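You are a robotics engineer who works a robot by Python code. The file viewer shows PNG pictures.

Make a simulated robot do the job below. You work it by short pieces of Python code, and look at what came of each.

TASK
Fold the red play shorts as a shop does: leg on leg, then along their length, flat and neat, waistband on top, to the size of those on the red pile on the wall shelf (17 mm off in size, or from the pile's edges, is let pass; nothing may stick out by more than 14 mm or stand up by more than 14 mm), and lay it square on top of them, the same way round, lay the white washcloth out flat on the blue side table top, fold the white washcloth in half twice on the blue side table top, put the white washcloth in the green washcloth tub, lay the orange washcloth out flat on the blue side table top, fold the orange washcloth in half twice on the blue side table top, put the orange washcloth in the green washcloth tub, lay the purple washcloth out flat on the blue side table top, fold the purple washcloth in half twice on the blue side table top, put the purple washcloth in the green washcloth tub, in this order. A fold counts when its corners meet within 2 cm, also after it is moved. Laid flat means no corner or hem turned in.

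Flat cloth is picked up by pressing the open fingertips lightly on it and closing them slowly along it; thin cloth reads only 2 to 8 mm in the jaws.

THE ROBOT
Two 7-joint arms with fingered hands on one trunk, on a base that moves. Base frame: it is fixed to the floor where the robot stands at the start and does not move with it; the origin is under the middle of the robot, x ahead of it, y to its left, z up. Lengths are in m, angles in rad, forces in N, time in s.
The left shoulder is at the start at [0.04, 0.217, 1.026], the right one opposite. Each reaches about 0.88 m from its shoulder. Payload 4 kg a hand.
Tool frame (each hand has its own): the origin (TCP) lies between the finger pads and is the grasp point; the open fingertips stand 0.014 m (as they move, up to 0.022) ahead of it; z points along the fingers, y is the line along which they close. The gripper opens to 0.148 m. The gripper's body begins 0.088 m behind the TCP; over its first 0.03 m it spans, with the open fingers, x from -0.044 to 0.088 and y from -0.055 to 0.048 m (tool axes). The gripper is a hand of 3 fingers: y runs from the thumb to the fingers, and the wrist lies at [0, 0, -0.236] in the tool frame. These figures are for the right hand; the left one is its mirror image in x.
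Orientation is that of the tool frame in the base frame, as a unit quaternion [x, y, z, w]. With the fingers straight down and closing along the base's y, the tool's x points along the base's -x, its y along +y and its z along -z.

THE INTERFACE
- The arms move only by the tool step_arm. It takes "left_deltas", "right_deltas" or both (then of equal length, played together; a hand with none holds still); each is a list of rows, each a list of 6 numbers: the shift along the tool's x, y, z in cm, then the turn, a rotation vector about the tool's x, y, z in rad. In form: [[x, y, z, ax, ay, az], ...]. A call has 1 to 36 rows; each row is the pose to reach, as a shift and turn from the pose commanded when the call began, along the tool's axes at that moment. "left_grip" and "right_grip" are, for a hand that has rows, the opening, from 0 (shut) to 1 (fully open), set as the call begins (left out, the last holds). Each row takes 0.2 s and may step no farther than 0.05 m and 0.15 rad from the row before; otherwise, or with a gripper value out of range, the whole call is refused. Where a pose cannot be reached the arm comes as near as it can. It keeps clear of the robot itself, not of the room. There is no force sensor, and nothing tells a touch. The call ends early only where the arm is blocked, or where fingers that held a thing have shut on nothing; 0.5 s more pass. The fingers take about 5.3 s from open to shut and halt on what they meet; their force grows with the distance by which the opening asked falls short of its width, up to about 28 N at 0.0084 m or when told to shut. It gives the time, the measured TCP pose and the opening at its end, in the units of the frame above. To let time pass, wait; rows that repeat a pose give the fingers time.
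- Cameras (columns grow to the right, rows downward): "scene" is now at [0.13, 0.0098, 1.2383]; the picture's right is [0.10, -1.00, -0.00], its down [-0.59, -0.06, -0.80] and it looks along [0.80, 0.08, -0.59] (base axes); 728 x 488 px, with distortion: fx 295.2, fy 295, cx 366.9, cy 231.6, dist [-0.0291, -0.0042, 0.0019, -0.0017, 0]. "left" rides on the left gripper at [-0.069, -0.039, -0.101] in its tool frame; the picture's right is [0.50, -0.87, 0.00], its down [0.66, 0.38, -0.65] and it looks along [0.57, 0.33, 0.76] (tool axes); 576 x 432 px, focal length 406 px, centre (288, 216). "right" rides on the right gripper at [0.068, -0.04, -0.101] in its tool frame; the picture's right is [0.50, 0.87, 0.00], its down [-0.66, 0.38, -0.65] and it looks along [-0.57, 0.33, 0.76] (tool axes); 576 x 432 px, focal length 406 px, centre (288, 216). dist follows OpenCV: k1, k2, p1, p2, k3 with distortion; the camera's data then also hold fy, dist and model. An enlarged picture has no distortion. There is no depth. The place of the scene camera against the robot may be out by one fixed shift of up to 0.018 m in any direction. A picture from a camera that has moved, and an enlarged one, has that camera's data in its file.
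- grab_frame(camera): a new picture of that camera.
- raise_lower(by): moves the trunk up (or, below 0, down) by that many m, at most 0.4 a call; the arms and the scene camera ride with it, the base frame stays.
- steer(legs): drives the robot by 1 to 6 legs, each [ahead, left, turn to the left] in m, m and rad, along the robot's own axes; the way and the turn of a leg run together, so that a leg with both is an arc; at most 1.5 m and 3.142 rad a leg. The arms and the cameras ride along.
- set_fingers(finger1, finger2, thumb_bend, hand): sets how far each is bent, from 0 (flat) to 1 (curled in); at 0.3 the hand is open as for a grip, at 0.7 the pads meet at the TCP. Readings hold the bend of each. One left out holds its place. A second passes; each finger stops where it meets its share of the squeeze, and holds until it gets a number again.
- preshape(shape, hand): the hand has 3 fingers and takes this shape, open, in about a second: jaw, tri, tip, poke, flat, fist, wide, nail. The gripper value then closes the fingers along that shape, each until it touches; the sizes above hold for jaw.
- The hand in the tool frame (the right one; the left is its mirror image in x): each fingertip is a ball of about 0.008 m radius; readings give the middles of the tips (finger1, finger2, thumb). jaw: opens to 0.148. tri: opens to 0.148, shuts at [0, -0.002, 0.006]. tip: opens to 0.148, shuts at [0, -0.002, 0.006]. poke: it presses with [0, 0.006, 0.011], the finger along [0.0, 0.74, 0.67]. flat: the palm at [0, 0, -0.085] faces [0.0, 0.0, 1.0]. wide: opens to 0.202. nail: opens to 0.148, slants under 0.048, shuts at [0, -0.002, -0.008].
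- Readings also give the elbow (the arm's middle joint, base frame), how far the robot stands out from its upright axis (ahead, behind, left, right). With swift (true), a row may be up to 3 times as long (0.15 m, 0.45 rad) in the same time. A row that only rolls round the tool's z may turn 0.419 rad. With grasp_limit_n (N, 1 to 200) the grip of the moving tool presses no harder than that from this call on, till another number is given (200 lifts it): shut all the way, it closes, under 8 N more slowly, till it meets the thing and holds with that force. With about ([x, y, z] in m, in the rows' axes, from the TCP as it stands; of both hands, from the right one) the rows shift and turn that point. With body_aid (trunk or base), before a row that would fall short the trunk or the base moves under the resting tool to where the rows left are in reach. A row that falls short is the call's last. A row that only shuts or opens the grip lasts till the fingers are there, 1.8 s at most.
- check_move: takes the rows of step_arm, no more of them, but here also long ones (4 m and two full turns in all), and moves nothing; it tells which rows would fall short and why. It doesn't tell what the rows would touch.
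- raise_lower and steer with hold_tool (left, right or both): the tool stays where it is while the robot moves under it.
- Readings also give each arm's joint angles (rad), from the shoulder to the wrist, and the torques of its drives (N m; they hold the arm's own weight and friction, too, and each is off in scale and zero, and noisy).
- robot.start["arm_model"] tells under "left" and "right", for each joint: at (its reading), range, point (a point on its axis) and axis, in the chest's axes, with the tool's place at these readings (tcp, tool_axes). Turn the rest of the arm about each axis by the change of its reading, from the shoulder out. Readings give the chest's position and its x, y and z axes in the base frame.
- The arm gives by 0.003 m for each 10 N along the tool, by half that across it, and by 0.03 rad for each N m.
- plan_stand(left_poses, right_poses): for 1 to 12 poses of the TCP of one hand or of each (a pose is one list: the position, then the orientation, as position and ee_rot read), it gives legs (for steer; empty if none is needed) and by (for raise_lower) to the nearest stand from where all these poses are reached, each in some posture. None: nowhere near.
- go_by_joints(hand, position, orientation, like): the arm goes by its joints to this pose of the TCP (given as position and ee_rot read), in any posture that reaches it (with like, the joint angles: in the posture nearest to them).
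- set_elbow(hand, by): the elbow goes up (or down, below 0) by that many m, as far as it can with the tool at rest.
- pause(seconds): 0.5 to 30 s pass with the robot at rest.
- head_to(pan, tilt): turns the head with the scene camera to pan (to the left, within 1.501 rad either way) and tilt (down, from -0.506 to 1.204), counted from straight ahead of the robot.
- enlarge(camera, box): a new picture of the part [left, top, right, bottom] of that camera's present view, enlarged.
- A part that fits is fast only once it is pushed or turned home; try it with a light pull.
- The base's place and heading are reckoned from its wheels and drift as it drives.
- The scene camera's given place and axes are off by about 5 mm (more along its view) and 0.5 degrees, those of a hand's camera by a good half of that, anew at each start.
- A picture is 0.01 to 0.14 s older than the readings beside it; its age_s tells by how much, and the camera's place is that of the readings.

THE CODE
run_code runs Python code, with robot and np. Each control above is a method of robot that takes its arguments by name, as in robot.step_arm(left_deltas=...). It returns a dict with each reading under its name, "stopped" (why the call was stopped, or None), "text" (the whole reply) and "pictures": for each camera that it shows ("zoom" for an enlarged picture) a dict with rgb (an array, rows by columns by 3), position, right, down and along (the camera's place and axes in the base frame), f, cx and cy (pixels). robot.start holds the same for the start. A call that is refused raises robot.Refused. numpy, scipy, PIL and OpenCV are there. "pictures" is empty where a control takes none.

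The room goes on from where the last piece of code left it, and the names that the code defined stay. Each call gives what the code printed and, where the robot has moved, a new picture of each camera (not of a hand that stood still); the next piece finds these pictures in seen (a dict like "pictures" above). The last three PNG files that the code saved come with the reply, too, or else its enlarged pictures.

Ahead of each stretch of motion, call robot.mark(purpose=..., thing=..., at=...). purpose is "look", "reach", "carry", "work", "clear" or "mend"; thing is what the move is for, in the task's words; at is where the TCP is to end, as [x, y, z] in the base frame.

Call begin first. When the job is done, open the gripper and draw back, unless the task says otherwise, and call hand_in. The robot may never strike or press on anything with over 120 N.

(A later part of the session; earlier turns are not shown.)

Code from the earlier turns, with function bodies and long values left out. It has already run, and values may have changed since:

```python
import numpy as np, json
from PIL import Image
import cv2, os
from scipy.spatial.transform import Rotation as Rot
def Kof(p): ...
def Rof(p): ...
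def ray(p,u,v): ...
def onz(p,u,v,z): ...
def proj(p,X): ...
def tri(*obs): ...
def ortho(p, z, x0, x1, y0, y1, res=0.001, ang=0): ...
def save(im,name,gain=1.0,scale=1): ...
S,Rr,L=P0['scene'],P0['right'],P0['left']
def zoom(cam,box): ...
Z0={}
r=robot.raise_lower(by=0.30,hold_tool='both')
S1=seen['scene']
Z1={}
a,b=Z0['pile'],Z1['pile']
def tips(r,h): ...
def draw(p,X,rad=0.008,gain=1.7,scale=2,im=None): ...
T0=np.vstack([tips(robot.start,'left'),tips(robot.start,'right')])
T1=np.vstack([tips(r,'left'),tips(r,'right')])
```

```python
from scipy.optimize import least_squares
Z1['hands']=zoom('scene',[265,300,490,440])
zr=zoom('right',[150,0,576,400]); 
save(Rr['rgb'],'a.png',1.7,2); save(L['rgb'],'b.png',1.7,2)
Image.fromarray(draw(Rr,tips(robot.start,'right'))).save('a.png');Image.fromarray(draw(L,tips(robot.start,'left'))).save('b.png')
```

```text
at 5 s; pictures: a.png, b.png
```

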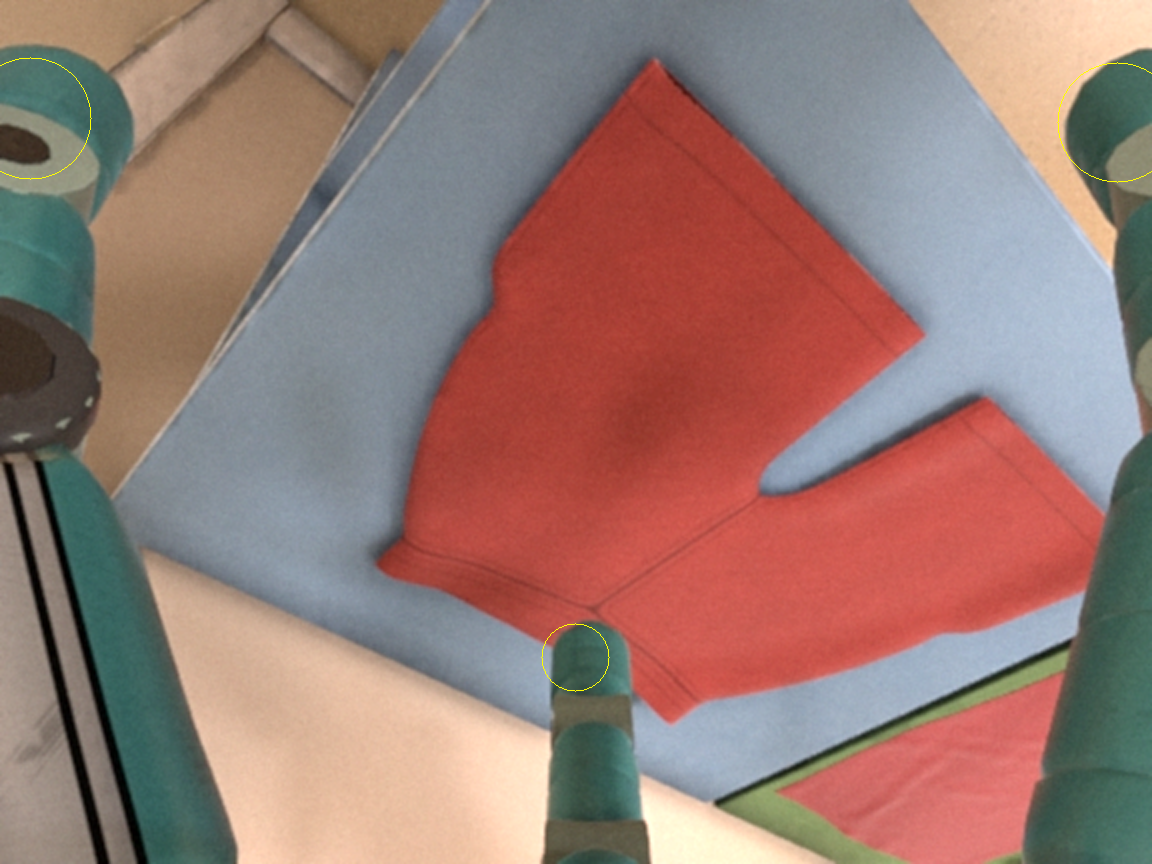

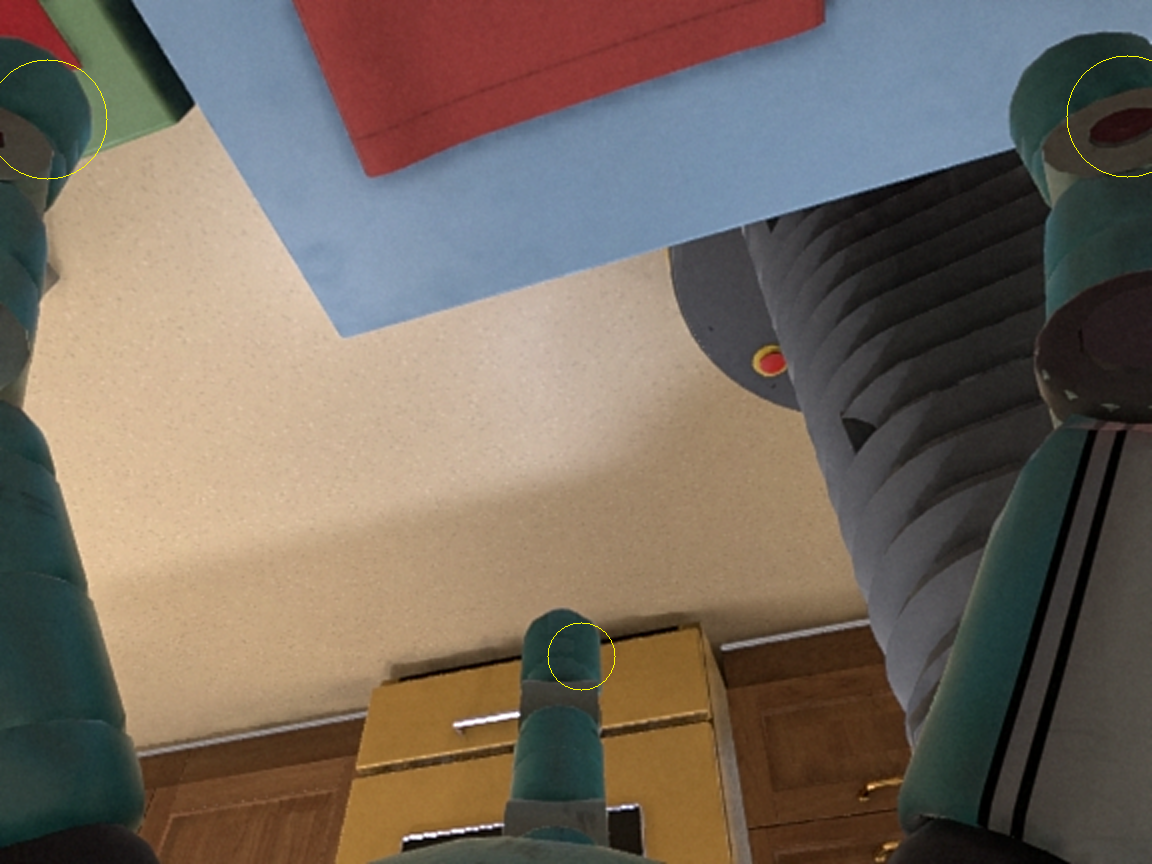

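```python
CAL={'scene':np.zeros(6),'right':np.zeros(6),'left':np.zeros(6)}
def adj(p,c):
    q=dict(p); R=Rof(p); R2=R@Rot.from_rotvec(c[3:]).as_matrix()
    q['position']=np.array(p['position'])+R@c[:3]; q['right'],q['down'],q['along']=R2.T; return q
h=lambda u,v:((u+.5)/2-.5,(v+.5)/2-.5)
a,b=Z0['shorts'],Z1['shorts']
OBS=[ # name, cam, pic, uv
('hemLo','scene',a,h(82,591)),('hemLo','scene',b,h(263,497)),('hemLo','left',L,h(369,177)),
('hemLi','scene',a,h(572,728)),('hemLi','scene',b,h(594,606)),('hemLi','left',L,h(825,22)),('hemLi','right',Rr,h(985,396)),
('hemRi','scene',a,h(732,770)),('hemRi','scene',b,h(698,643)),('hemRi','right',Rr,h(925,334)),
('hemRo','scene',a,h(1333,925)),('hemRo','scene',b,h(1081,767)),('hemRo','right',Rr,h(656,59)),
('crotch','scene',a,h(756,491)),('crotch','scene',b,h(715,408)),('crotch','right',Rr,h(760,492)),
('seam','scene',a,h(842,267)),('seam','scene',b,h(776,207)),('seam','right',Rr,h(596,609)),
('wR','scene',a,h(1157,241)),('wR','scene',b,h(996,187)),('wR','right',Rr,h(378,566)),
('wL','scene',a,h(614,135)),('wL','scene',b,h(614,91)),('wL','right',Rr,h(673,724)),
('mat','scene',a,h(331,67)),('mat','right',Rr,h(777,791)),
('tBR','scene',b,h(1223,143)),('tBR','right',Rr,h(112,499)),
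('tFL','scene',b,h(96,610)),('tFL','left',L,h(343,337)),
]
tl0,tr0=tips(robot.start,'left'),tips(robot.start,'right'); tl1,tr1=T1[:3],T1[3:]
KN=[('scene',a,h(19,284),tl0[1],1.5),('scene',a,h(577,136),tl0[2],1.5),('scene',a,h(1360,208),tr0[1],1.5),
('scene',b,h(255,427),tl1[1],1.2),('scene',b,h(597,290),tl1[2],1.2),('scene',b,h(1087,356),tr1[1],1.2),('scene',b,h(1140,755),tr1[0],1.2),
('right',Rr,h(591,657),tr0[1],2),('right',Rr,h(55,112),tr0[2],6),('right',Rr,h(1130,118),tr0[0],5),
('left',L,h(562,645),tl0[1],2),('left',L,h(25,108),tl0[0],5),('left',L,h(1095,103),tl0[2],6)]
def bundle(OBS,KN):
    names=sorted({o[0] for o in OBS}); cams=['scene','right','left']
    X0=np.array([tri(*[(o[2],*o[3]) for o in OBS if o[0]==n])[0] for n in names])
    def res(x):
        C={c:x[6*i:6*i+6] for i,c in enumerate(cams)}; X=x[18:].reshape(-1,3); out=[]
        for n,c,p,uv in OBS: out+=list((proj(adj(p,C[c]),X[names.index(n)])[0]-uv)/1.0)
        for c,p,uv,Y,sg in KN: out+=list((proj(adj(p,C[c]),Y)[0]-uv)/sg)
        out+=list(C['scene']/[.011,.011,.012,.009,.009,.009])
        for c in ('right','left'): out+=list(C[c]/[.003,.003,.004,.005,.005,.005])
        return np.array(out)
    s=least_squares(res,np.r_[np.zeros(18),X0.ravel()],loss='soft_l1',x_scale=0.01)
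    return {c:s.x[6*i:6*i+6] for i,c in enumerate(cams)},dict(zip(names,s.x[18:].reshape(-1,3))),s.fun
CAL,PT,f=bundle(OBS,KN)
for k,v in CAL.items(): print(k,v)
for k,v in PT.items(): print(k,v)
print(np.round(f,1))
```

```text
scene [ 0.0111 -0.0037 -0.0107 -0.0044  0.0031  0.0041]
right [-0.0022  0.0005 -0.0017 -0.0025 -0.0055  0.0003]
left [ 0.0039  0.002  -0.002   0.0016 -0.0001 -0.0021]
crotch [0.5681 0.0217 0.7819]
hemLi [0.4606 0.072  0.7845]
hemLo [0.4964 0.2431 0.789 ]
hemRi [0.4496 0.021  0.7843]
hemRo [ 0.4109 -0.15    0.79  ]
mat [0.8345 0.2493 0.7804]
seam [ 0.695  -0.0052  0.7856]
tBR [ 0.8037 -0.2896  0.7399]
tFL [0.4401 0.308  0.7795]
wL [0.766  0.0996 0.7965]
wR [ 0.7179 -0.1359  0.7901]
[-0.3 -0.   0.  -0.1  0.2 -0.2  0.2 -0.3 -0.6  0.8  0.1 -0.6  0.4  0.   0.1  0.3 -0.1 -0.2  0.   0.3 -0.2 -0.4  0.1  0.6 -0.2 -0.   0.2  0.5 -0.1 -0.4  0.1
  0.4  0.1 -0.1 -0.1  0.1 -0.  -0.1 -0.1  0.1  0.3 -0.2  0.1  0.  -0.1 -0.   0.4 -0.5  0.4 -0.4 -0.   0.1 -0.   0.1 -3.9  0.8 -2.3  0.2  0.8  0.4 -0.8  0.3
 -1.  -0.1 -1.5 -0.3  1.2  1.2  1.7 -0.8 -0.3 -1.   0.8  1.2  0.1 -1.8 -0.6 -1.5  0.5  0.5  0.2  0.2  0.5  0.4  0.4  0.2 -0.6  0.5  1.  -0.3 -0.9 -0.5  0.3
  0.5 -0.7  0.2 -0.4 -0.5 -1.1  0.1  1.3  0.7 -0.5  0.3 -0.  -0.4]
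at 5 s; pictures: none, as the robot has not moved
```

```python
OBS=[o for o in OBS if o[0]!='tBR']
CAL,PT,f=bundle(OBS,KN)
for k,v in CAL.items(): print(k,v)
for k,v in PT.items(): print(k,v)
def Cc(p,cam='scene'): return adj(p,CAL[cam])
zt=0.778
b=Cc(Z1['shorts']); a=Cc(Z0['shorts'])
FL=onz(b,*h(96,610),zt); BR=onz(b,*h(1223,143),zt); BL=onz(a,*h(422,26),zt); FR=onz(Cc(S),502,408,zt); Fm=onz(b,*h(1060,965),zt)
print('FL',FL,'BR',BR,'BL',BL,'FR',FR,Fm)
for n,d in dict(front=FL-FR,back=BL-BR).items(): print(n,np.linalg.norm(d),np.arctan2(-d[0],d[1]))
for n,d in dict(left=BL-FL,right=BR-FR).items(): print(n,np.linalg.norm(d),np.arctan2(d[1],d[0]))
save(Z0['tabr']['rgb'],'a.png',1.7,2); save(Z1['shelf']['rgb'],'b.png',1.7,2)
```

```text
scene [ 0.0103 -0.004  -0.0108 -0.0049  0.0044  0.0043]
right [-0.0028  0.0002 -0.0012 -0.0029 -0.0023  0.0015]
left [ 0.0039  0.002  -0.0019  0.0009  0.0002 -0.0013]
crotch [0.5672 0.0216 0.7829]
hemLi [0.4603 0.0721 0.7849]
hemLo [0.4962 0.2429 0.7894]
hemRi [0.4491 0.021  0.785 ]
hemRo [ 0.4106 -0.1498  0.7904]
mat [0.8314 0.2478 0.7823]
seam [ 0.6935 -0.0054  0.7866]
tFL [0.44   0.3077 0.7799]
wL [0.7644 0.099  0.7976]
wR [ 0.7161 -0.1358  0.7914]
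FL [0.4411 0.3094 0.778 ] BR [ 0.7729 -0.2816  0.778 ] BL [0.8803 0.2139 0.778 ] FR [ 0.3319 -0.1848  0.778 ] [ 0.3427 -0.1354  0.778 ]
front 0.5060356970338559 -0.21759489235585106
back 0.5070443027747307 -0.21344476666907716
left 0.4494338546518638 -0.21402863151070559
right 0.45153568492405893 -0.21626929183579097
at 5 s; pictures: a.png, b.png
```

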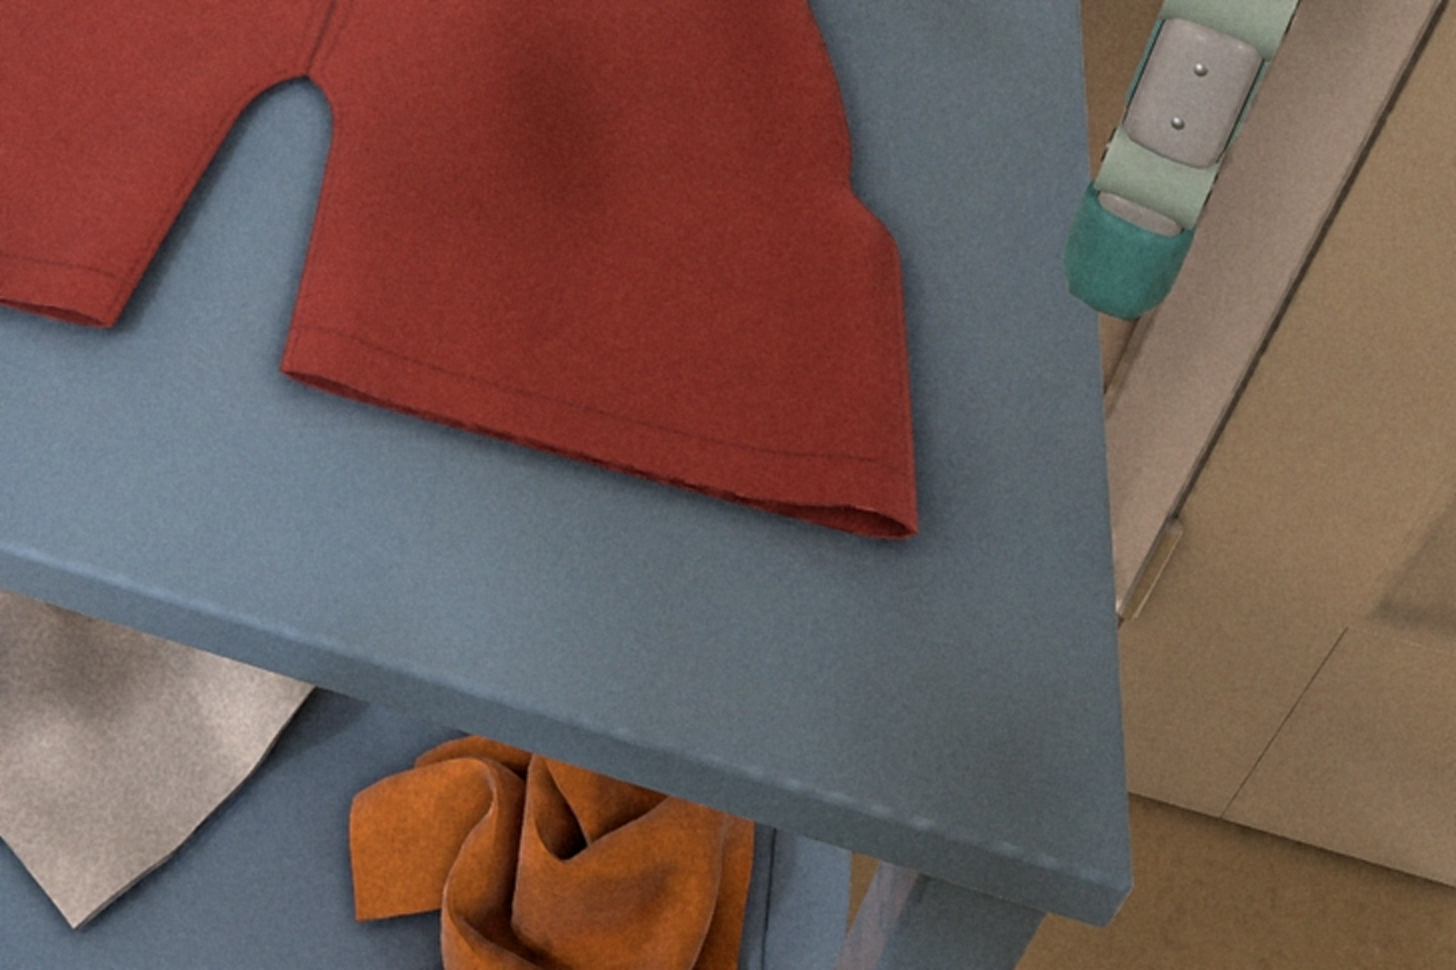

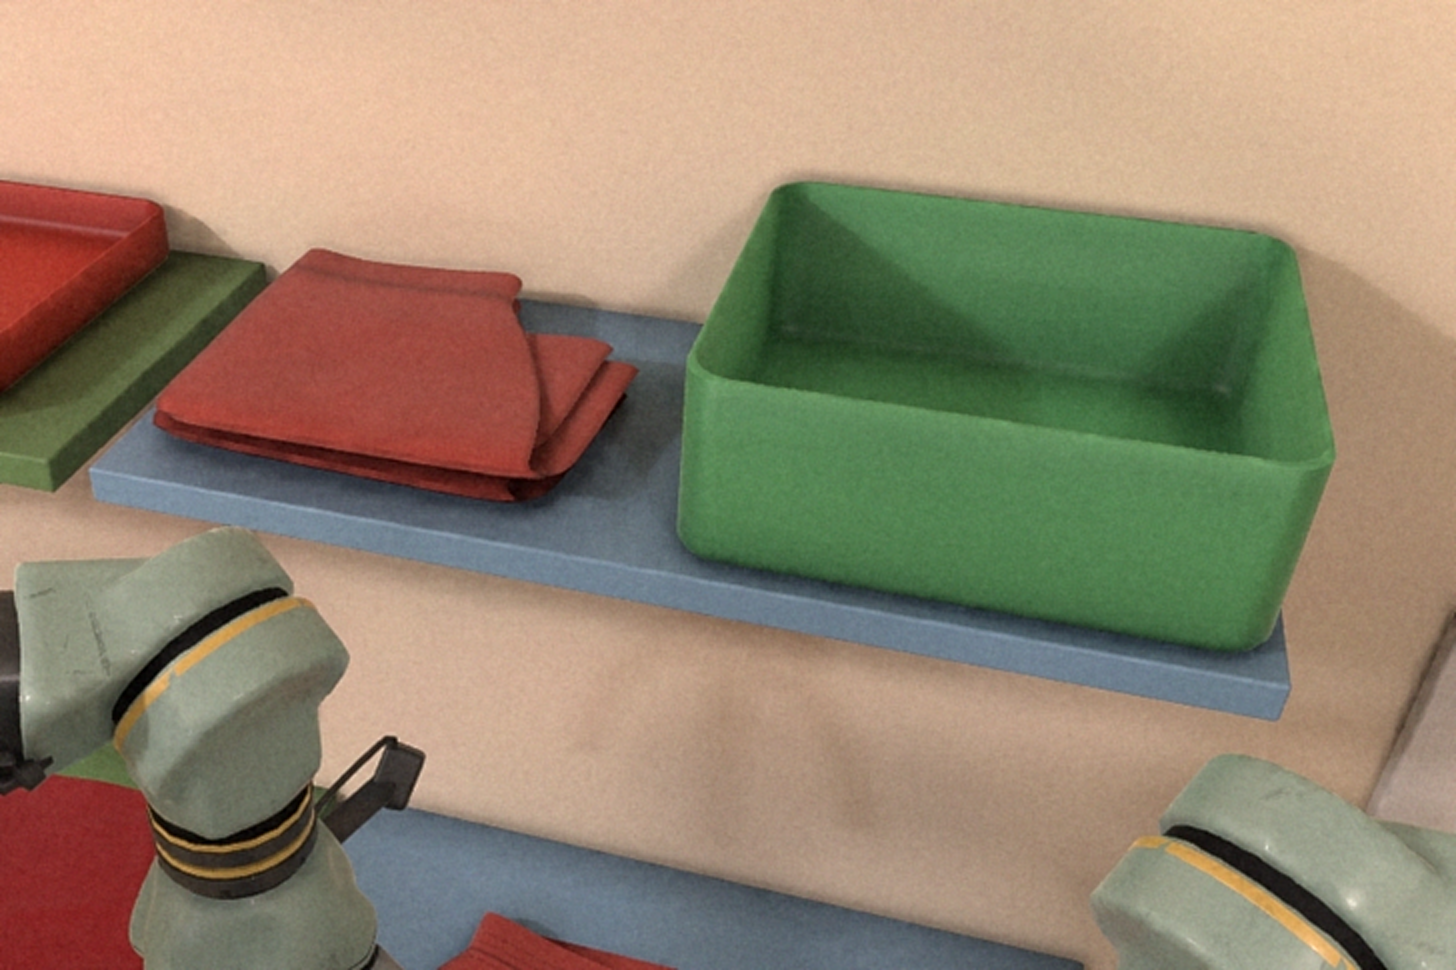

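```python
TF={'o':np.array([0.3865,0.0623,0.]),'a':-0.215}
def RT(): return Rot.from_euler('z',TF['a']).as_matrix()
def B(p): return np.array(p,float)@RT().T+TF['o']      # table -> base
def Tt(p): return (np.array(p,float)-TF['o'])@RT()     # base -> table
def TP(p,cam='scene'):
    q=Cc(p,cam); q['position']=Tt(q['position'])
    for k in('right','down','along'): q[k]=q[k]@RT()
    return q
for k,v in PT.items(): print(k,Tt(v))
sh=TP(Z1['shelf']); p0=TP(Z0['pile']); p1=TP(Z1['pile']); t0=TP(Z0['tub']); t1=TP(Z1['tub'])
def uz(*obs):
    A=[];bb=[]
    for p,u,v in obs:
        o,d=ray(p,u,v); n=np.array([d[2],-d[0]]);n/=np.linalg.norm(n);A.append(n);bb.append(n@o[[0,2]])
    return np.linalg.lstsq(np.array(A),np.array(bb),rcond=None)[0]
print('shelf front top',uz((sh,*h(500,545)),(p0,300,315)),uz((sh,*h(1000,633)),(t0,400,262)))
print('shelf front bottom',uz((sh,*h(500,574)),(p0,300,391)))
print('shelf back',uz((sh,*h(620,314)),(p0,560,246)))
zs=uz((sh,*h(500,545)),(p0,300,315))[1]
print('shelf L',onz(sh,*h(90,470),zs),'R',onz(sh,*h(1290,686),zs))
print('tub rim front',uz((sh,*h(760,385)),(t0,130,1)))
for n,p,q in [('tip low',(552,204),(1293/2,481/2)),('tip up',(514,193),(1234/2,433/2)),('tip low2',(535,259),(1266/2,541/2)),('waist R',(375,162),(1015/2,268/2)),('fold R',(393,203),(1038/2,700/2)),('fold2 R',(358,262),(992/2,752/2))]:
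    print(n,tri((p0,*p),(p1,*q)))
def grid(im,x0,x1,y0,y1,res,step=0.05):
    im=im.copy()
    for x in np.arange(np.ceil(x0/step)*step,x1,step):
        r_=int(round((x1-x)/res)); im[max(r_,0):r_+1,::4]=(255,255,0); cv2.putText(im,'%.2f'%x,(2,r_-2),0,0.4,(255,255,255),1)
    for y in np.arange(np.ceil(y0/step)*step,y1,step):
        c_=int(round((y1-y)/res)); im[::4,max(c_,0):c_+1]=(255,255,0); cv2.putText(im,'%.2f'%y,(c_+2,12),0,0.4,(255,255,255),1)
    return im
def top(p,z,box,res=0.0006,gain=1.7,step=0.05):
    im=ortho(p,z,*box,res); im=np.clip(im*gain,0,255).astype(np.uint8); return grid(im,*box,res,step)
Image.fromarray(top(p1,1.222,(0.2,0.5,0.0,0.3),0.00035)).save('a.png')
Image.fromarray(top(TP(Z1['shorts']),0.787,(-0.03,0.48,-0.28,0.28),0.0006)).save('b.png')
```

```text
crotch [ 0.1853 -0.0012  0.7829]
hemLi [0.07   0.0253 0.7849]
hemLo [0.0686 0.1998 0.7894]
hemRi [ 0.07  -0.027  0.785]
hemRo [ 0.0688 -0.2021  0.7904]
mat [0.3951 0.2761 0.7823]
seam [ 0.3144 -0.0007  0.7866]
tFL [-0.0001  0.2512  0.7799]
wL [0.3614 0.1165 0.7976]
wR [ 0.3642 -0.1232  0.7914]
shelf front top [0.2314 1.1895] [0.2317 1.1909]
shelf front bottom [0.2365 1.1707]
shelf back [0.4504 1.1879]
shelf L [0.2315 0.2462 1.1895] R [ 0.2334 -0.2487  1.1895]
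tub rim front [0.2457 1.2732]
tip low (array([0.3614, 0.03  , 1.2068]), [0.0001, 0.0001])
tip up (array([0.3741, 0.0459, 1.2087]), [0.0001, 0.0001])
tip low2 (array([0.362 , 0.0352, 1.1918]), [0.0, 0.0])
waist R (array([0.4241, 0.1099, 1.2138]), [0.0002, 0.0002])
fold R (array([0.2586, 0.0494, 1.2132]), [0.0007, 0.0007])
fold2 R (array([0.26  , 0.0595, 1.1993]), [0.0001, 0.0001])
at 5 s; pictures: a.png, b.png
```

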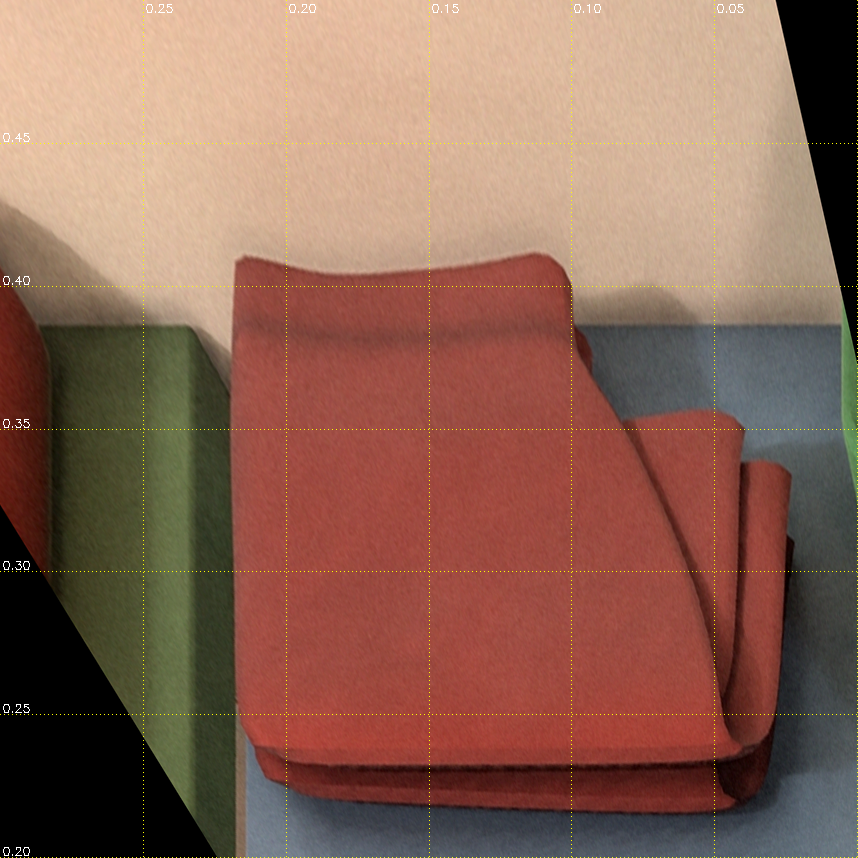

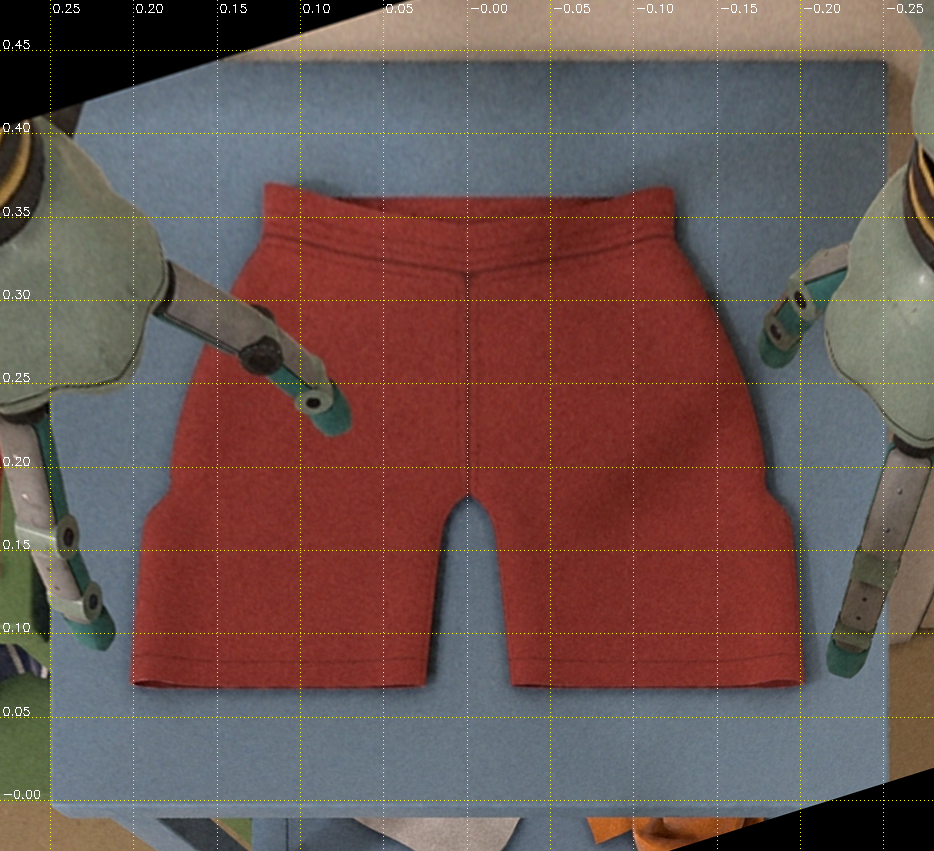

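```python
AM=robot.start['arm_model']
def fk(hand,q,chest_p,chest_R):
    m=AM[hand]; R=np.eye(3); t=np.zeros(3); pts=[]; axs=[]
    for i in range(7):
        p=R@np.array(m['point'][i])+t; ax=R@np.array(m['axis'][i]); ax/=np.linalg.norm(ax)
        pts.append(p); axs.append(ax)
        Ri=Rot.from_rotvec(ax*(q[i]-m['at'][i])).as_matrix(); R=Ri@R; t=Ri@(t-p)+p
    tcp=R@np.array(m['tcp'])+t; Rt=R@np.array(m['tool_axes']).T
    W=lambda x: chest_p+chest_R@x
    return W(tcp),chest_R@Rt,np.array([W(p) for p in pts]),np.array([chest_R@a for a in axs])
def chest(r): return np.array(r['chest position']),np.array(r['chest axes']).T
for hd in('left','right'):
    p,R,pts,_=fk(hd,r[hd+'_joint angles'],*chest(r)); print(p,r[hd+'_position'],pts[3],r[hd+'_elbow'],pts[5])
def ik(hand,q,P,R,cp,cR,it=60):
    q=np.array(q,float); lo,hi=np.array(AM[hand]['range']).T
    for _ in range(it):
        p,Rt,pts,axs=fk(hand,q,cp,cR)
        e=np.r_[P-p,0.3*Rot.from_matrix(R@Rt.T).as_rotvec()]
        if np.linalg.norm(e)<2e-4: break
        J=np.vstack([np.cross(axs,p-pts).T,0.3*axs.T])
        dq=J.T@np.linalg.solve(J@J.T+1e-4*np.eye(6),e); dq*=min(1,0.2/np.abs(dq).max())
        q=np.clip(q+dq,lo+.03,hi-.03)
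    return q,np.linalg.norm(e),pts
p,R,pts,_=fk('left',robot.start['left_joint angles'],*chest(robot.start))
im=draw(Cc(S),pts[5],0.07); im=draw(Cc(S),pts[3],0.07,im=im); Image.fromarray(im[:600,:900]).save('a.png')
p,R,pts,_=fk('left',r['left_joint angles'],*chest(r)); p2,R2,pts2,_=fk('right',r['right_joint angles'],*chest(r))
im=draw(Cc(S1),np.array([pts[5],pts[3],pts2[5],pts2[3]]),0.07); Image.fromarray(im).save('b.png')
Lc=Cc(L,'left')
for z in(0.15,0.2,0.25,0.3,0.35): print(z,[round(float(np.linalg.norm(onz(Lc,*h(*uv),z)[:2])),3) for uv in[(668,250),(680,310),(720,370),(800,408)]])
print('lower shelf front-left',tri((TP(Z1['shorts']),*h(293,876)),(TP(S),275,409)))
print('white corner',tri((TP(Z1['shorts']),*h(561,924)),(TP(S),338.5,415.5)))
print('orange corner',tri((TP(Z1['shorts']),*h(748,919)),(TP(Z0['tabr']),*h(356,920))))
print('bracket',[ (lambda o,d:o+d*(0.448-o[0])/d[0])(*ray(TP(S),*uv)) for uv in[(330,117),(497,133)]])
```

```text
[0.4989 0.1514 0.9879] [0.5019, 0.1516, 0.9848] [0.3617 0.3888 1.2784] [0.36, 0.389, 1.278] [0.4983 0.1514 1.2236]
[ 0.4147 -0.174   0.9873] [0.4178, -0.1744, 0.9846] [ 0.3212 -0.4373  1.2378] [0.32, -0.437, 1.238] [ 0.4143 -0.1742  1.223 ]
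0.15 [0.269, 0.283, 0.308, 0.328]
0.2 [0.27, 0.274, 0.285, 0.291]
0.25 [0.273, 0.269, 0.265, 0.257]
0.3 [0.28, 0.267, 0.251, 0.226]
0.35 [0.289, 0.269, 0.241, 0.199]
lower shelf front-left (array([0.0262, 0.2362, 0.3572]), [0.0027, 0.0027])
white corner (array([0.0412, 0.0488, 0.4196]), [0.0002, 0.0002])
orange corner (array([ 0.0755, -0.0591,  0.4267]), [0.0, 0.0])
bracket [array([0.448 , 0.1951, 1.0418]), array([ 0.448 , -0.1965,  1.0416])]
at 5 s; pictures: a.png, b.png
```

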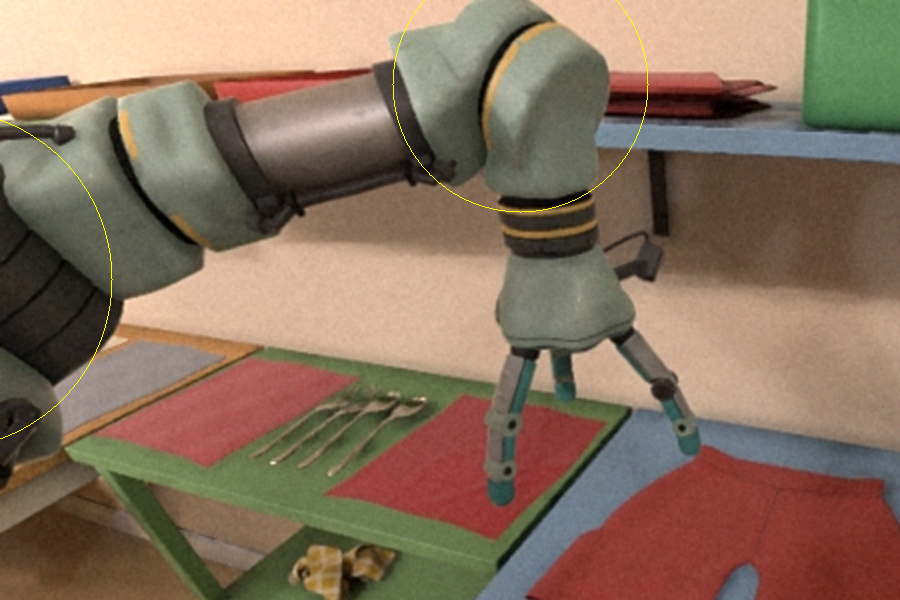

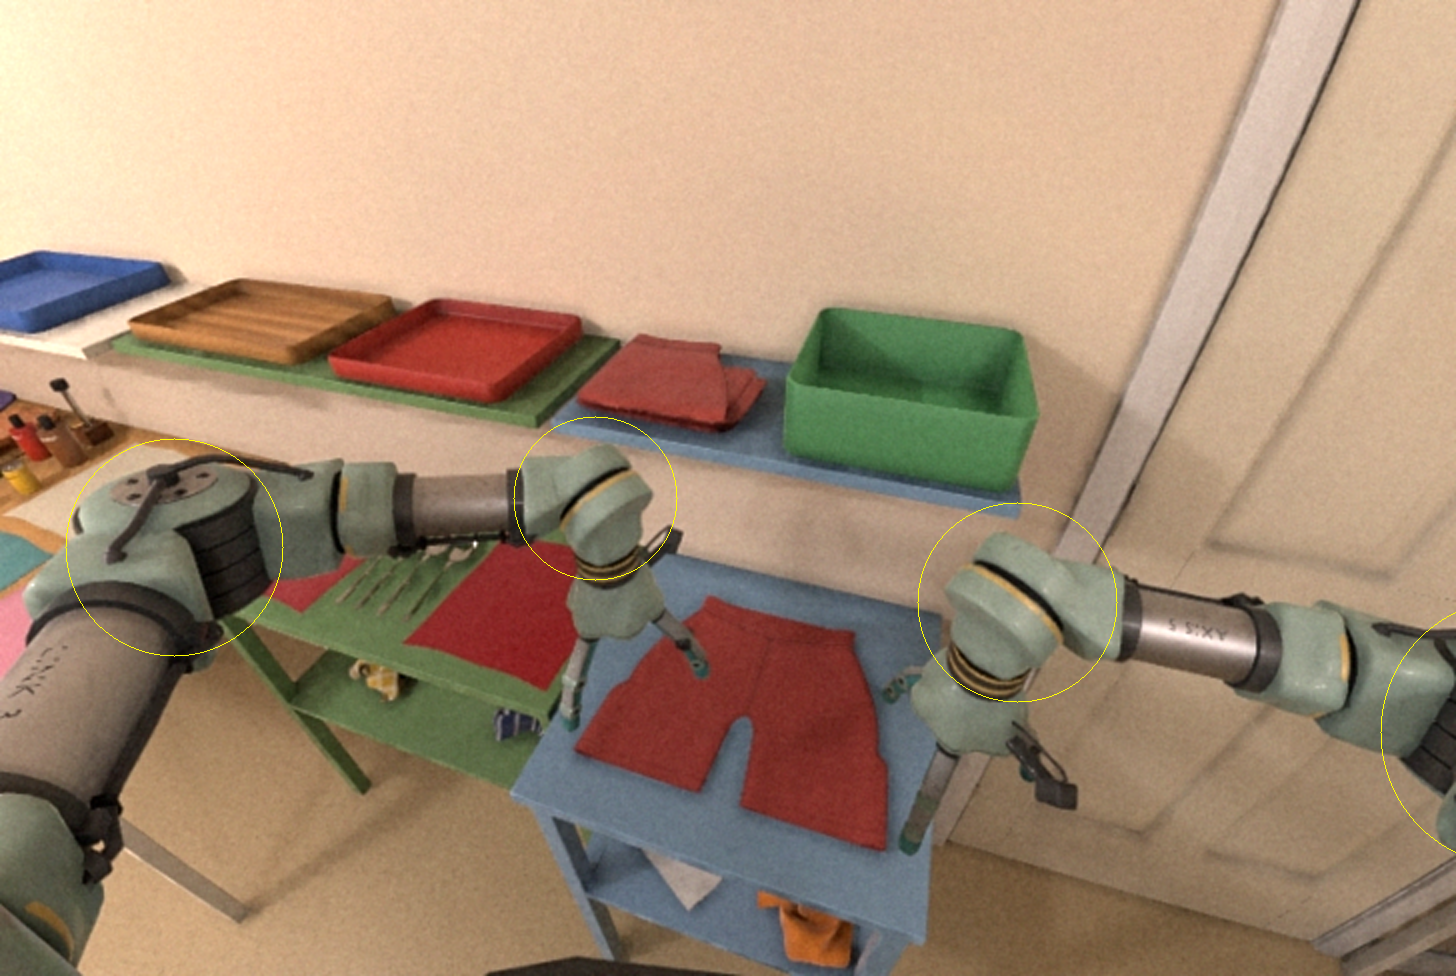

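```python
D=np.deg2rad
def ori(psi,pitch=0,roll=0):
    """table frame. psi: heading of tool y (deg); pitch: fingers lean toward the wall (+u); roll: fingers lean toward left (+v)"""
    p=D(psi); y=np.array([np.cos(p),np.sin(p),0]); z=np.array([0,0,-1.]); R=np.stack([np.cross(y,z),y,z],1)
    return Rot.from_rotvec([D(roll),0,0]).as_matrix()@Rot.from_rotvec([0,-D(pitch),0]).as_matrix()@R
def stance(u,v,a,zc):
    Rz=Rot.from_euler('z',a).as_matrix(); return np.array([u,v,zc])+Rz@[0.004,0,0],Rz
def spheres(hand,pts,P,R,g=0.0):
    sx=1 if hand=='right' else -1; out=[]
    for t in np.linspace(0.3,1,5): out.append((pts[1]*(1-t)+pts[3]*t,0.06))
    for t in np.linspace(0.15,1,8): out.append((pts[3]*(1-t)+pts[5]*t,0.055 if t in(1,) or t<0.4 else 0.042))
    out+= [(P+R@[0,0,-0.19],0.04),(P+R@[0,0,-0.15],0.04),(P+R@[0,0,-0.11],0.05),(P+R@[0,0,-0.06],0.038+g/4),(P+R@[0,0,-0.015],0.025+g/2),(P+R@[sx*0.073,-0.043,-0.108],0.022)]
    return out
def boxd(p,lo,hi): return np.linalg.norm(np.maximum(np.maximum(np.array(lo)-p,p-np.array(hi)),0))
BOX={'shelf':([0.232,-0.25,1.168],[0.46,1.2,1.192]),'wall':([0.452,-2,0],[1,2,3]),'tub':([0.24,-0.25,1.19],[0.45,-0.01,1.28]),'top':([0,-0.253,0.752],[0.45,1.0,0.78]),
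 'brL':([0.42,0.18,1.04],[0.46,0.21,1.17]),'brR':([0.42,-0.21,1.04],[0.46,-0.18,1.17]),
 'legL':([0.015,0.19,0],[0.065,0.24,0.76]),'legR':([0.015,-0.24,0],[0.065,-0.19,0.76]),'low':([0.02,-0.235,0.39],[0.44,0.235,0.412])}
def clear(sp,skip=()):
    best=(9,'')
    for i,(c,rad) in enumerate(sp):
        for n,(lo,hi) in BOX.items():
            if n in skip or (i in(16,17) and n in('top','low')): continue
            d=boxd(c,lo,hi)-rad
            if d<best[0]: best=(round(d,3),n,i)
    return best
def simulate(Lp,Rp,cp,cR,qL,qR,every=1,skip=()):
    q={'left':np.array(qL),'right':np.array(qR)}; n=max(len(Lp),len(Rp))
    for i in range(n):
        sp={};line=''
        for hd,seq in(('left',Lp),('right',Rp)):
            if not seq: continue
            P,R=seq[min(i,len(seq)-1)]; q[hd],e,pts=ik(hd,q[hd],np.array(P),R,cp,cR); sp[hd]=spheres(hd,pts,np.array(P),R)
            line+=' | %s e%.3f q4 %.2f q6 %.2f q7 %.2f elb %s %s'%(hd[0],e,q[hd][3],q[hd][5],q[hd][6],np.round(pts[3],2),clear(sp[hd],skip))
        if len(sp)==2: line+=' | arms %.3f %s'%min((np.linalg.norm(a[0]-b[0])-a[1]-b[1],(i_,j_)) for i_,a in enumerate(sp['left']) for j_,b in enumerate(sp['right']))
        if i%every==0 or i==n-1: print(i,line)
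    return q
def fold1(psiL,psiR,n=10):
    Lp=[];Rp=[]
    for s in np.linspace(0,1,n+1):
        th=np.pi*s; up=np.sin(th)
        Lp.append(([0.10,0.161*np.cos(th),0.795+0.145*up],ori(psiL,28*min(1,s*3),15*s)))
        Rp.append(([0.34,0.085*np.cos(th),0.795+0.07*up],ori(psiR,30*up,35*s)))
    return Lp,Rp
cp,cR=stance(-0.30,-0.02,0.40,1.0248)
for pl,pr in((-90,90),(-90,-90)):
    Lp,Rp=fold1(pl,pr)
    qL=np.array(robot.start['left_joint angles']);qR=np.array(robot.start['right_joint angles'])
    if pl==-90: qL[6]+=np.pi
    if pr==-90: qR[6]-=np.pi
    simulate(Lp,Rp,cp,cR,qL,qR); print()
```

```text
0  | l e0.000 q4 1.81 q6 1.81 q7 2.14 elb [-0.04  0.4   1.05] (np.float64(0.043), 'legL', 17) | r e0.000 q4 1.00 q6 1.98 q7 2.00 elb [ 0.18 -0.15  1.02] (np.float64(0.057), 'wall', 12) | arms 0.133 (15, 18)
1  | l e0.000 q4 1.94 q6 1.82 q7 2.26 elb [-0.05  0.4   1.08] (np.float64(0.082), 'legL', 17) | r e0.000 q4 1.29 q6 1.90 q7 2.21 elb [ 0.19 -0.19  1.02] (np.float64(0.064), 'shelf', 12) | arms 0.136 (15, 18)
2  | l e0.000 q4 2.04 q6 1.84 q7 2.38 elb [-0.05  0.39  1.11] (np.float64(0.126), 'legL', 17) | r e0.000 q4 1.52 q6 1.85 q7 2.37 elb [ 0.19 -0.22  1.02] (np.float64(0.054), 'shelf', 12) | arms 0.124 (15, 12)
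3  | l e0.000 q4 2.10 q6 1.87 q7 2.52 elb [-0.04  0.35  1.14] (np.float64(0.169), 'legL', 17) | r e0.000 q4 1.69 q6 1.81 q7 2.48 elb [ 0.18 -0.26  1.02] (np.float64(0.05), 'shelf', 12) | arms 0.106 (15, 12)
4  | l e0.000 q4 2.05 q6 1.92 q7 2.57 elb [-0.03  0.31  1.16] (np.float64(0.18), 'shelf', 15) | r e0.000 q4 1.82 q6 1.77 q7 2.56 elb [ 0.18 -0.29  1.01] (np.float64(0.051), 'shelf', 12) | arms 0.088 (15, 12)
5  | l e0.000 q4 1.93 q6 1.95 q7 2.58 elb [-0.02  0.25  1.17] (np.float64(0.176), 'shelf', 15) | r e0.000 q4 1.91 q6 1.71 q7 2.59 elb [ 0.16 -0.33  1.01] (np.float64(0.054), 'shelf', 12) | arms 0.077 (15, 12)
6  | l e0.000 q4 1.80 q6 1.96 q7 2.58 elb [-0.01  0.19  1.17] (np.float64(0.18), 'shelf', 15) | r e0.000 q4 1.93 q6 1.63 q7 2.57 elb [ 0.15 -0.36  1.  ] (np.float64(0.058), 'shelf', 12) | arms 0.079 (15, 12)
7  | l e0.032 q4 1.68 q6 1.95 q7 2.60 elb [-0.01  0.16  1.17] (np.float64(0.167), 'legR', 17) | r e0.000 q4 1.90 q6 1.52 q7 2.50 elb [ 0.13 -0.39  0.99] (np.float64(0.066), 'shelf', 12) | arms 0.077 (13, 0)
8  | l e0.101 q4 1.60 q6 1.99 q7 2.60 elb [-0.    0.17  1.14] (np.float64(0.123), 'legR', 17) | r e0.000 q4 1.81 q6 1.44 q7 2.36 elb [ 0.12 -0.41  0.98] (np.float64(0.078), 'shelf', 12) | arms 0.045 (13, 0)
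9  | l e0.153 q4 1.55 q6 2.12 q7 2.54 elb [0.01 0.17 1.09] (np.float64(0.078), 'legR', 17) | r e0.000 q4 1.66 q6 1.42 q7 2.15 elb [ 0.12 -0.41  0.97] (np.float64(0.066), 'brR', 12) | arms 0.019 (13, 1)
10  | l e0.180 q4 1.52 q6 2.29 q7 2.42 elb [0.02 0.18 1.02] (np.float64(0.036), 'legR', 17) | r e0.000 q4 1.47 q6 1.49 q7 1.89 elb [ 0.13 -0.4   0.96] (np.float64(0.041), 'brR', 12) | arms 0.009 (13, 1)

0  | l e0.000 q4 1.81 q6 1.81 q7 2.14 elb [-0.04  0.4   1.05] (np.float64(0.043), 'legL', 17) | r e0.000 q4 1.00 q6 1.98 q7 -1.14 elb [ 0.18 -0.15  1.02] (np.float64(0.017), 'wall', 18) | arms 0.142 (12, 12)
1  | l e0.000 q4 1.94 q6 1.82 q7 2.26 elb [-0.05  0.4   1.08] (np.float64(0.082), 'legL', 17) | r e0.000 q4 1.29 q6 1.90 q7 -0.93 elb [ 0.19 -0.19  1.02] (np.float64(0.035), 'wall', 18) | arms 0.141 (12, 12)
2  | l e0.000 q4 2.04 q6 1.84 q7 2.38 elb [-0.05  0.39  1.11] (np.float64(0.126), 'legL', 17) | r e0.000 q4 1.52 q6 1.85 q7 -0.77 elb [ 0.19 -0.22  1.02] (np.float64(0.053), 'wall', 18) | arms 0.124 (15, 12)
3  | l e0.000 q4 2.10 q6 1.87 q7 2.52 elb [-0.04  0.35  1.14] (np.float64(0.169), 'legL', 17) | r e0.000 q4 1.69 q6 1.81 q7 -0.66 elb [ 0.18 -0.26  1.02] (np.float64(0.05), 'shelf', 12) | arms 0.106 (15, 12)
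4  | l e0.000 q4 2.05 q6 1.92 q7 2.57 elb [-0.03  0.31  1.16] (np.float64(0.18), 'shelf', 15) | r e0.000 q4 1.82 q6 1.77 q7 -0.59 elb [ 0.18 -0.29  1.01] (np.float64(0.051), 'shelf', 12) | arms 0.088 (15, 12)
5  | l e0.000 q4 1.93 q6 1.95 q7 2.58 elb [-0.02  0.25  1.17] (np.float64(0.176), 'shelf', 15) | r e0.000 q4 1.91 q6 1.71 q7 -0.56 elb [ 0.16 -0.33  1.01] (np.float64(0.054), 'shelf', 12) | arms 0.077 (15, 12)
6  | l e0.000 q4 1.80 q6 1.96 q7 2.58 elb [-0.01  0.19  1.17] (np.float64(0.18), 'shelf', 15) | r e0.000 q4 1.93 q6 1.63 q7 -0.57 elb [ 0.15 -0.36  1.  ] (np.float64(0.058), 'shelf', 12) | arms 0.079 (15, 12)
7  | l e0.032 q4 1.68 q6 1.95 q7 2.60 elb [-0.01  0.16  1.17] (np.float64(0.167), 'legR', 17) | r e0.000 q4 1.90 q6 1.52 q7 -0.64 elb [ 0.13 -0.39  0.99] (np.float64(0.066), 'shelf', 12) | arms 0.077 (13, 0)
8  | l e0.101 q4 1.60 q6 1.99 q7 2.60 elb [-0.    0.17  1.14] (np.float64(0.123), 'legR', 17) | r e0.000 q4 1.81 q6 1.44 q7 -0.78 elb [ 0.12 -0.41  0.98] (np.float64(0.053), 'wall', 18) | arms 0.045 (13, 0)
9  | l e0.153 q4 1.55 q6 2.12 q7 2.54 elb [0.01 0.17 1.09] (np.float64(0.078), 'legR', 17) | r e0.000 q4 1.66 q6 1.42 q7 -1.00 elb [ 0.12 -0.41  0.97] (np.float64(0.035), 'wall', 18) | arms 0.020 (13, 1)
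10  | l e0.180 q4 1.52 q6 2.29 q7 2.42 elb [0.02 0.18 1.02] (np.float64(0.036), 'legR', 17) | r e0.000 q4 1.47 q6 1.49 q7 -1.25 elb [ 0.13 -0.4   0.96] (np.float64(0.017), 'wall', 18) | arms 0.009 (13, 1)
at 5 s; pictures: none, as the robot has not moved
```

```python
def swivel(hand,W,cp,cR):
    """elbow candidates for wrist W: list of (margin, elbow) using shoulder limits only"""
    m=AM[hand]; s=np.array(m['point'][1]); e=np.array(m['point'][3]); w=np.array(m['point'][5])
    l1=np.linalg.norm(e-s); l2=np.linalg.norm(w-e); Wc=cR.T@(W-cp); d=np.linalg.norm(Wc-s)
    if d>l1+l2-0.002: return d,None
    n=(Wc-s)/d; a=(l1*l1-l2*l2+d*d)/(2*d); rr=np.sqrt(max(l1*l1-a*a,0)); sg=1 if hand=='left' else -1
    o=np.array([0,sg,0.]); o-=n*(o@n); o/=np.linalg.norm(o); E=s+a*n+rr*o
    return d,np.arcsin(sg*(E-s)[1]/l1)
print(AM['left']['range'][1], [np.arcsin(abs(np.array(AM[k]['point'][3])-AM[k]['point'][1])[1]/0.366) for k in('left','right')])
out=[]
for u in(-0.32,-0.29,-0.27):
  for v in(-0.05,-0.1,-0.15,-0.2,-0.25):
    for a in(0.1,0.2,0.3,0.4,0.5,0.6):
        legd=min(boxd(np.array([u,v,.1]),*BOX[k]) for k in('legL','legR'))
        if legd<0.295: continue
        cp,cR=stance(u,v,a,1.0248)
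        dR,_=swivel('right',np.array([0.335,0.085,1.031]),cp,cR)
        W=np.array([0.10,-0.16,0.795])-0.236*ori(0,20,0)[:,2]
        dL,mL=swivel('left',W,cp,cR)
        if mL is not None and dR<0.66 and mL>-0.30: print(u,v,a,round(legd,3),'right dist %.3f left dist %.3f abduct %.2f'%(dR,dL,mL))
```

```text
[-0.40143, 2.56563] [np.float64(0.44576421260514476), np.float64(0.5984808069225269)]
-0.29 -0.15 0.4 0.308 right dist 0.656 left dist 0.423 abduct -0.25
-0.29 -0.2 0.6 0.305 right dist 0.645 left dist 0.431 abduct -0.28
-0.27 -0.05 0.1 0.318 right dist 0.645 left dist 0.427 abduct -0.28
-0.27 -0.1 0.2 0.299 right dist 0.652 left dist 0.406 abduct -0.23
at 5 s; pictures: none, as the robot has not moved
```

```python
for u in(-0.31,-0.29,-0.27):
  for v in(0.0,0.05,0.1,0.15):
    for a in(0.0,-0.1,-0.2,-0.3,-0.4):
        legd=min(boxd(np.array([u,v,.1]),*BOX[k]) for k in('legL','legR'))
        if legd<0.30: continue
        cp,cR=stance(u,v,a,1.0248)
        dL,_=swivel('left',np.array([0.335,0.095,1.031]),cp,cR)
        dL2,_=swivel('left',np.array([0.335,-0.09,0.795])-0.236*ori(0,25,10)[:,2],cp,cR)
        dR,mR=swivel('right',np.array([0.10,0.168,1.031]),cp,cR)
        if mR is not None and dL<0.62 and mR>-0.33: print(u,v,a,round(legd,3),'left dist %.3f end %.3f right dist %.3f abduct %.2f'%(dL,dL2,dR,mR))
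```

```text
-0.31 0.0 0.0 0.376 left dist 0.618 end 0.612 right dist 0.534 abduct -0.29
-0.31 0.05 -0.1 0.354 left dist 0.608 end 0.622 right dist 0.518 abduct -0.26
-0.31 0.1 -0.2 0.337 left dist 0.601 end 0.634 right dist 0.505 abduct -0.23
-0.31 0.15 -0.3 0.327 left dist 0.598 end 0.649 right dist 0.496 abduct -0.21
-0.31 0.15 -0.4 0.327 left dist 0.576 end 0.627 right dist 0.514 abduct -0.32
-0.29 0.0 0.0 0.359 left dist 0.598 end 0.596 right dist 0.520 abduct -0.29
-0.29 0.05 0.0 0.336 left dist 0.610 end 0.626 right dist 0.485 abduct -0.15
-0.29 0.05 -0.1 0.336 left dist 0.588 end 0.606 right dist 0.503 abduct -0.26
-0.29 0.1 -0.1 0.318 left dist 0.604 end 0.639 right dist 0.470 abduct -0.12
-0.29 0.1 -0.2 0.318 left dist 0.582 end 0.619 right dist 0.488 abduct -0.23
-0.29 0.15 -0.2 0.308 left dist 0.602 end 0.655 right dist 0.461 abduct -0.09
-0.29 0.15 -0.3 0.308 left dist 0.580 end 0.635 right dist 0.479 abduct -0.20
-0.29 0.15 -0.4 0.308 left dist 0.558 end 0.614 right dist 0.496 abduct -0.30
-0.27 0.0 0.0 0.343 left dist 0.579 end 0.579 right dist 0.507 abduct -0.29
-0.27 0.05 0.0 0.318 left dist 0.591 end 0.611 right dist 0.470 abduct -0.16
-0.27 0.05 -0.1 0.318 left dist 0.569 end 0.591 right dist 0.488 abduct -0.26
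at 5 s; pictures: none, as the robot has not moved
```

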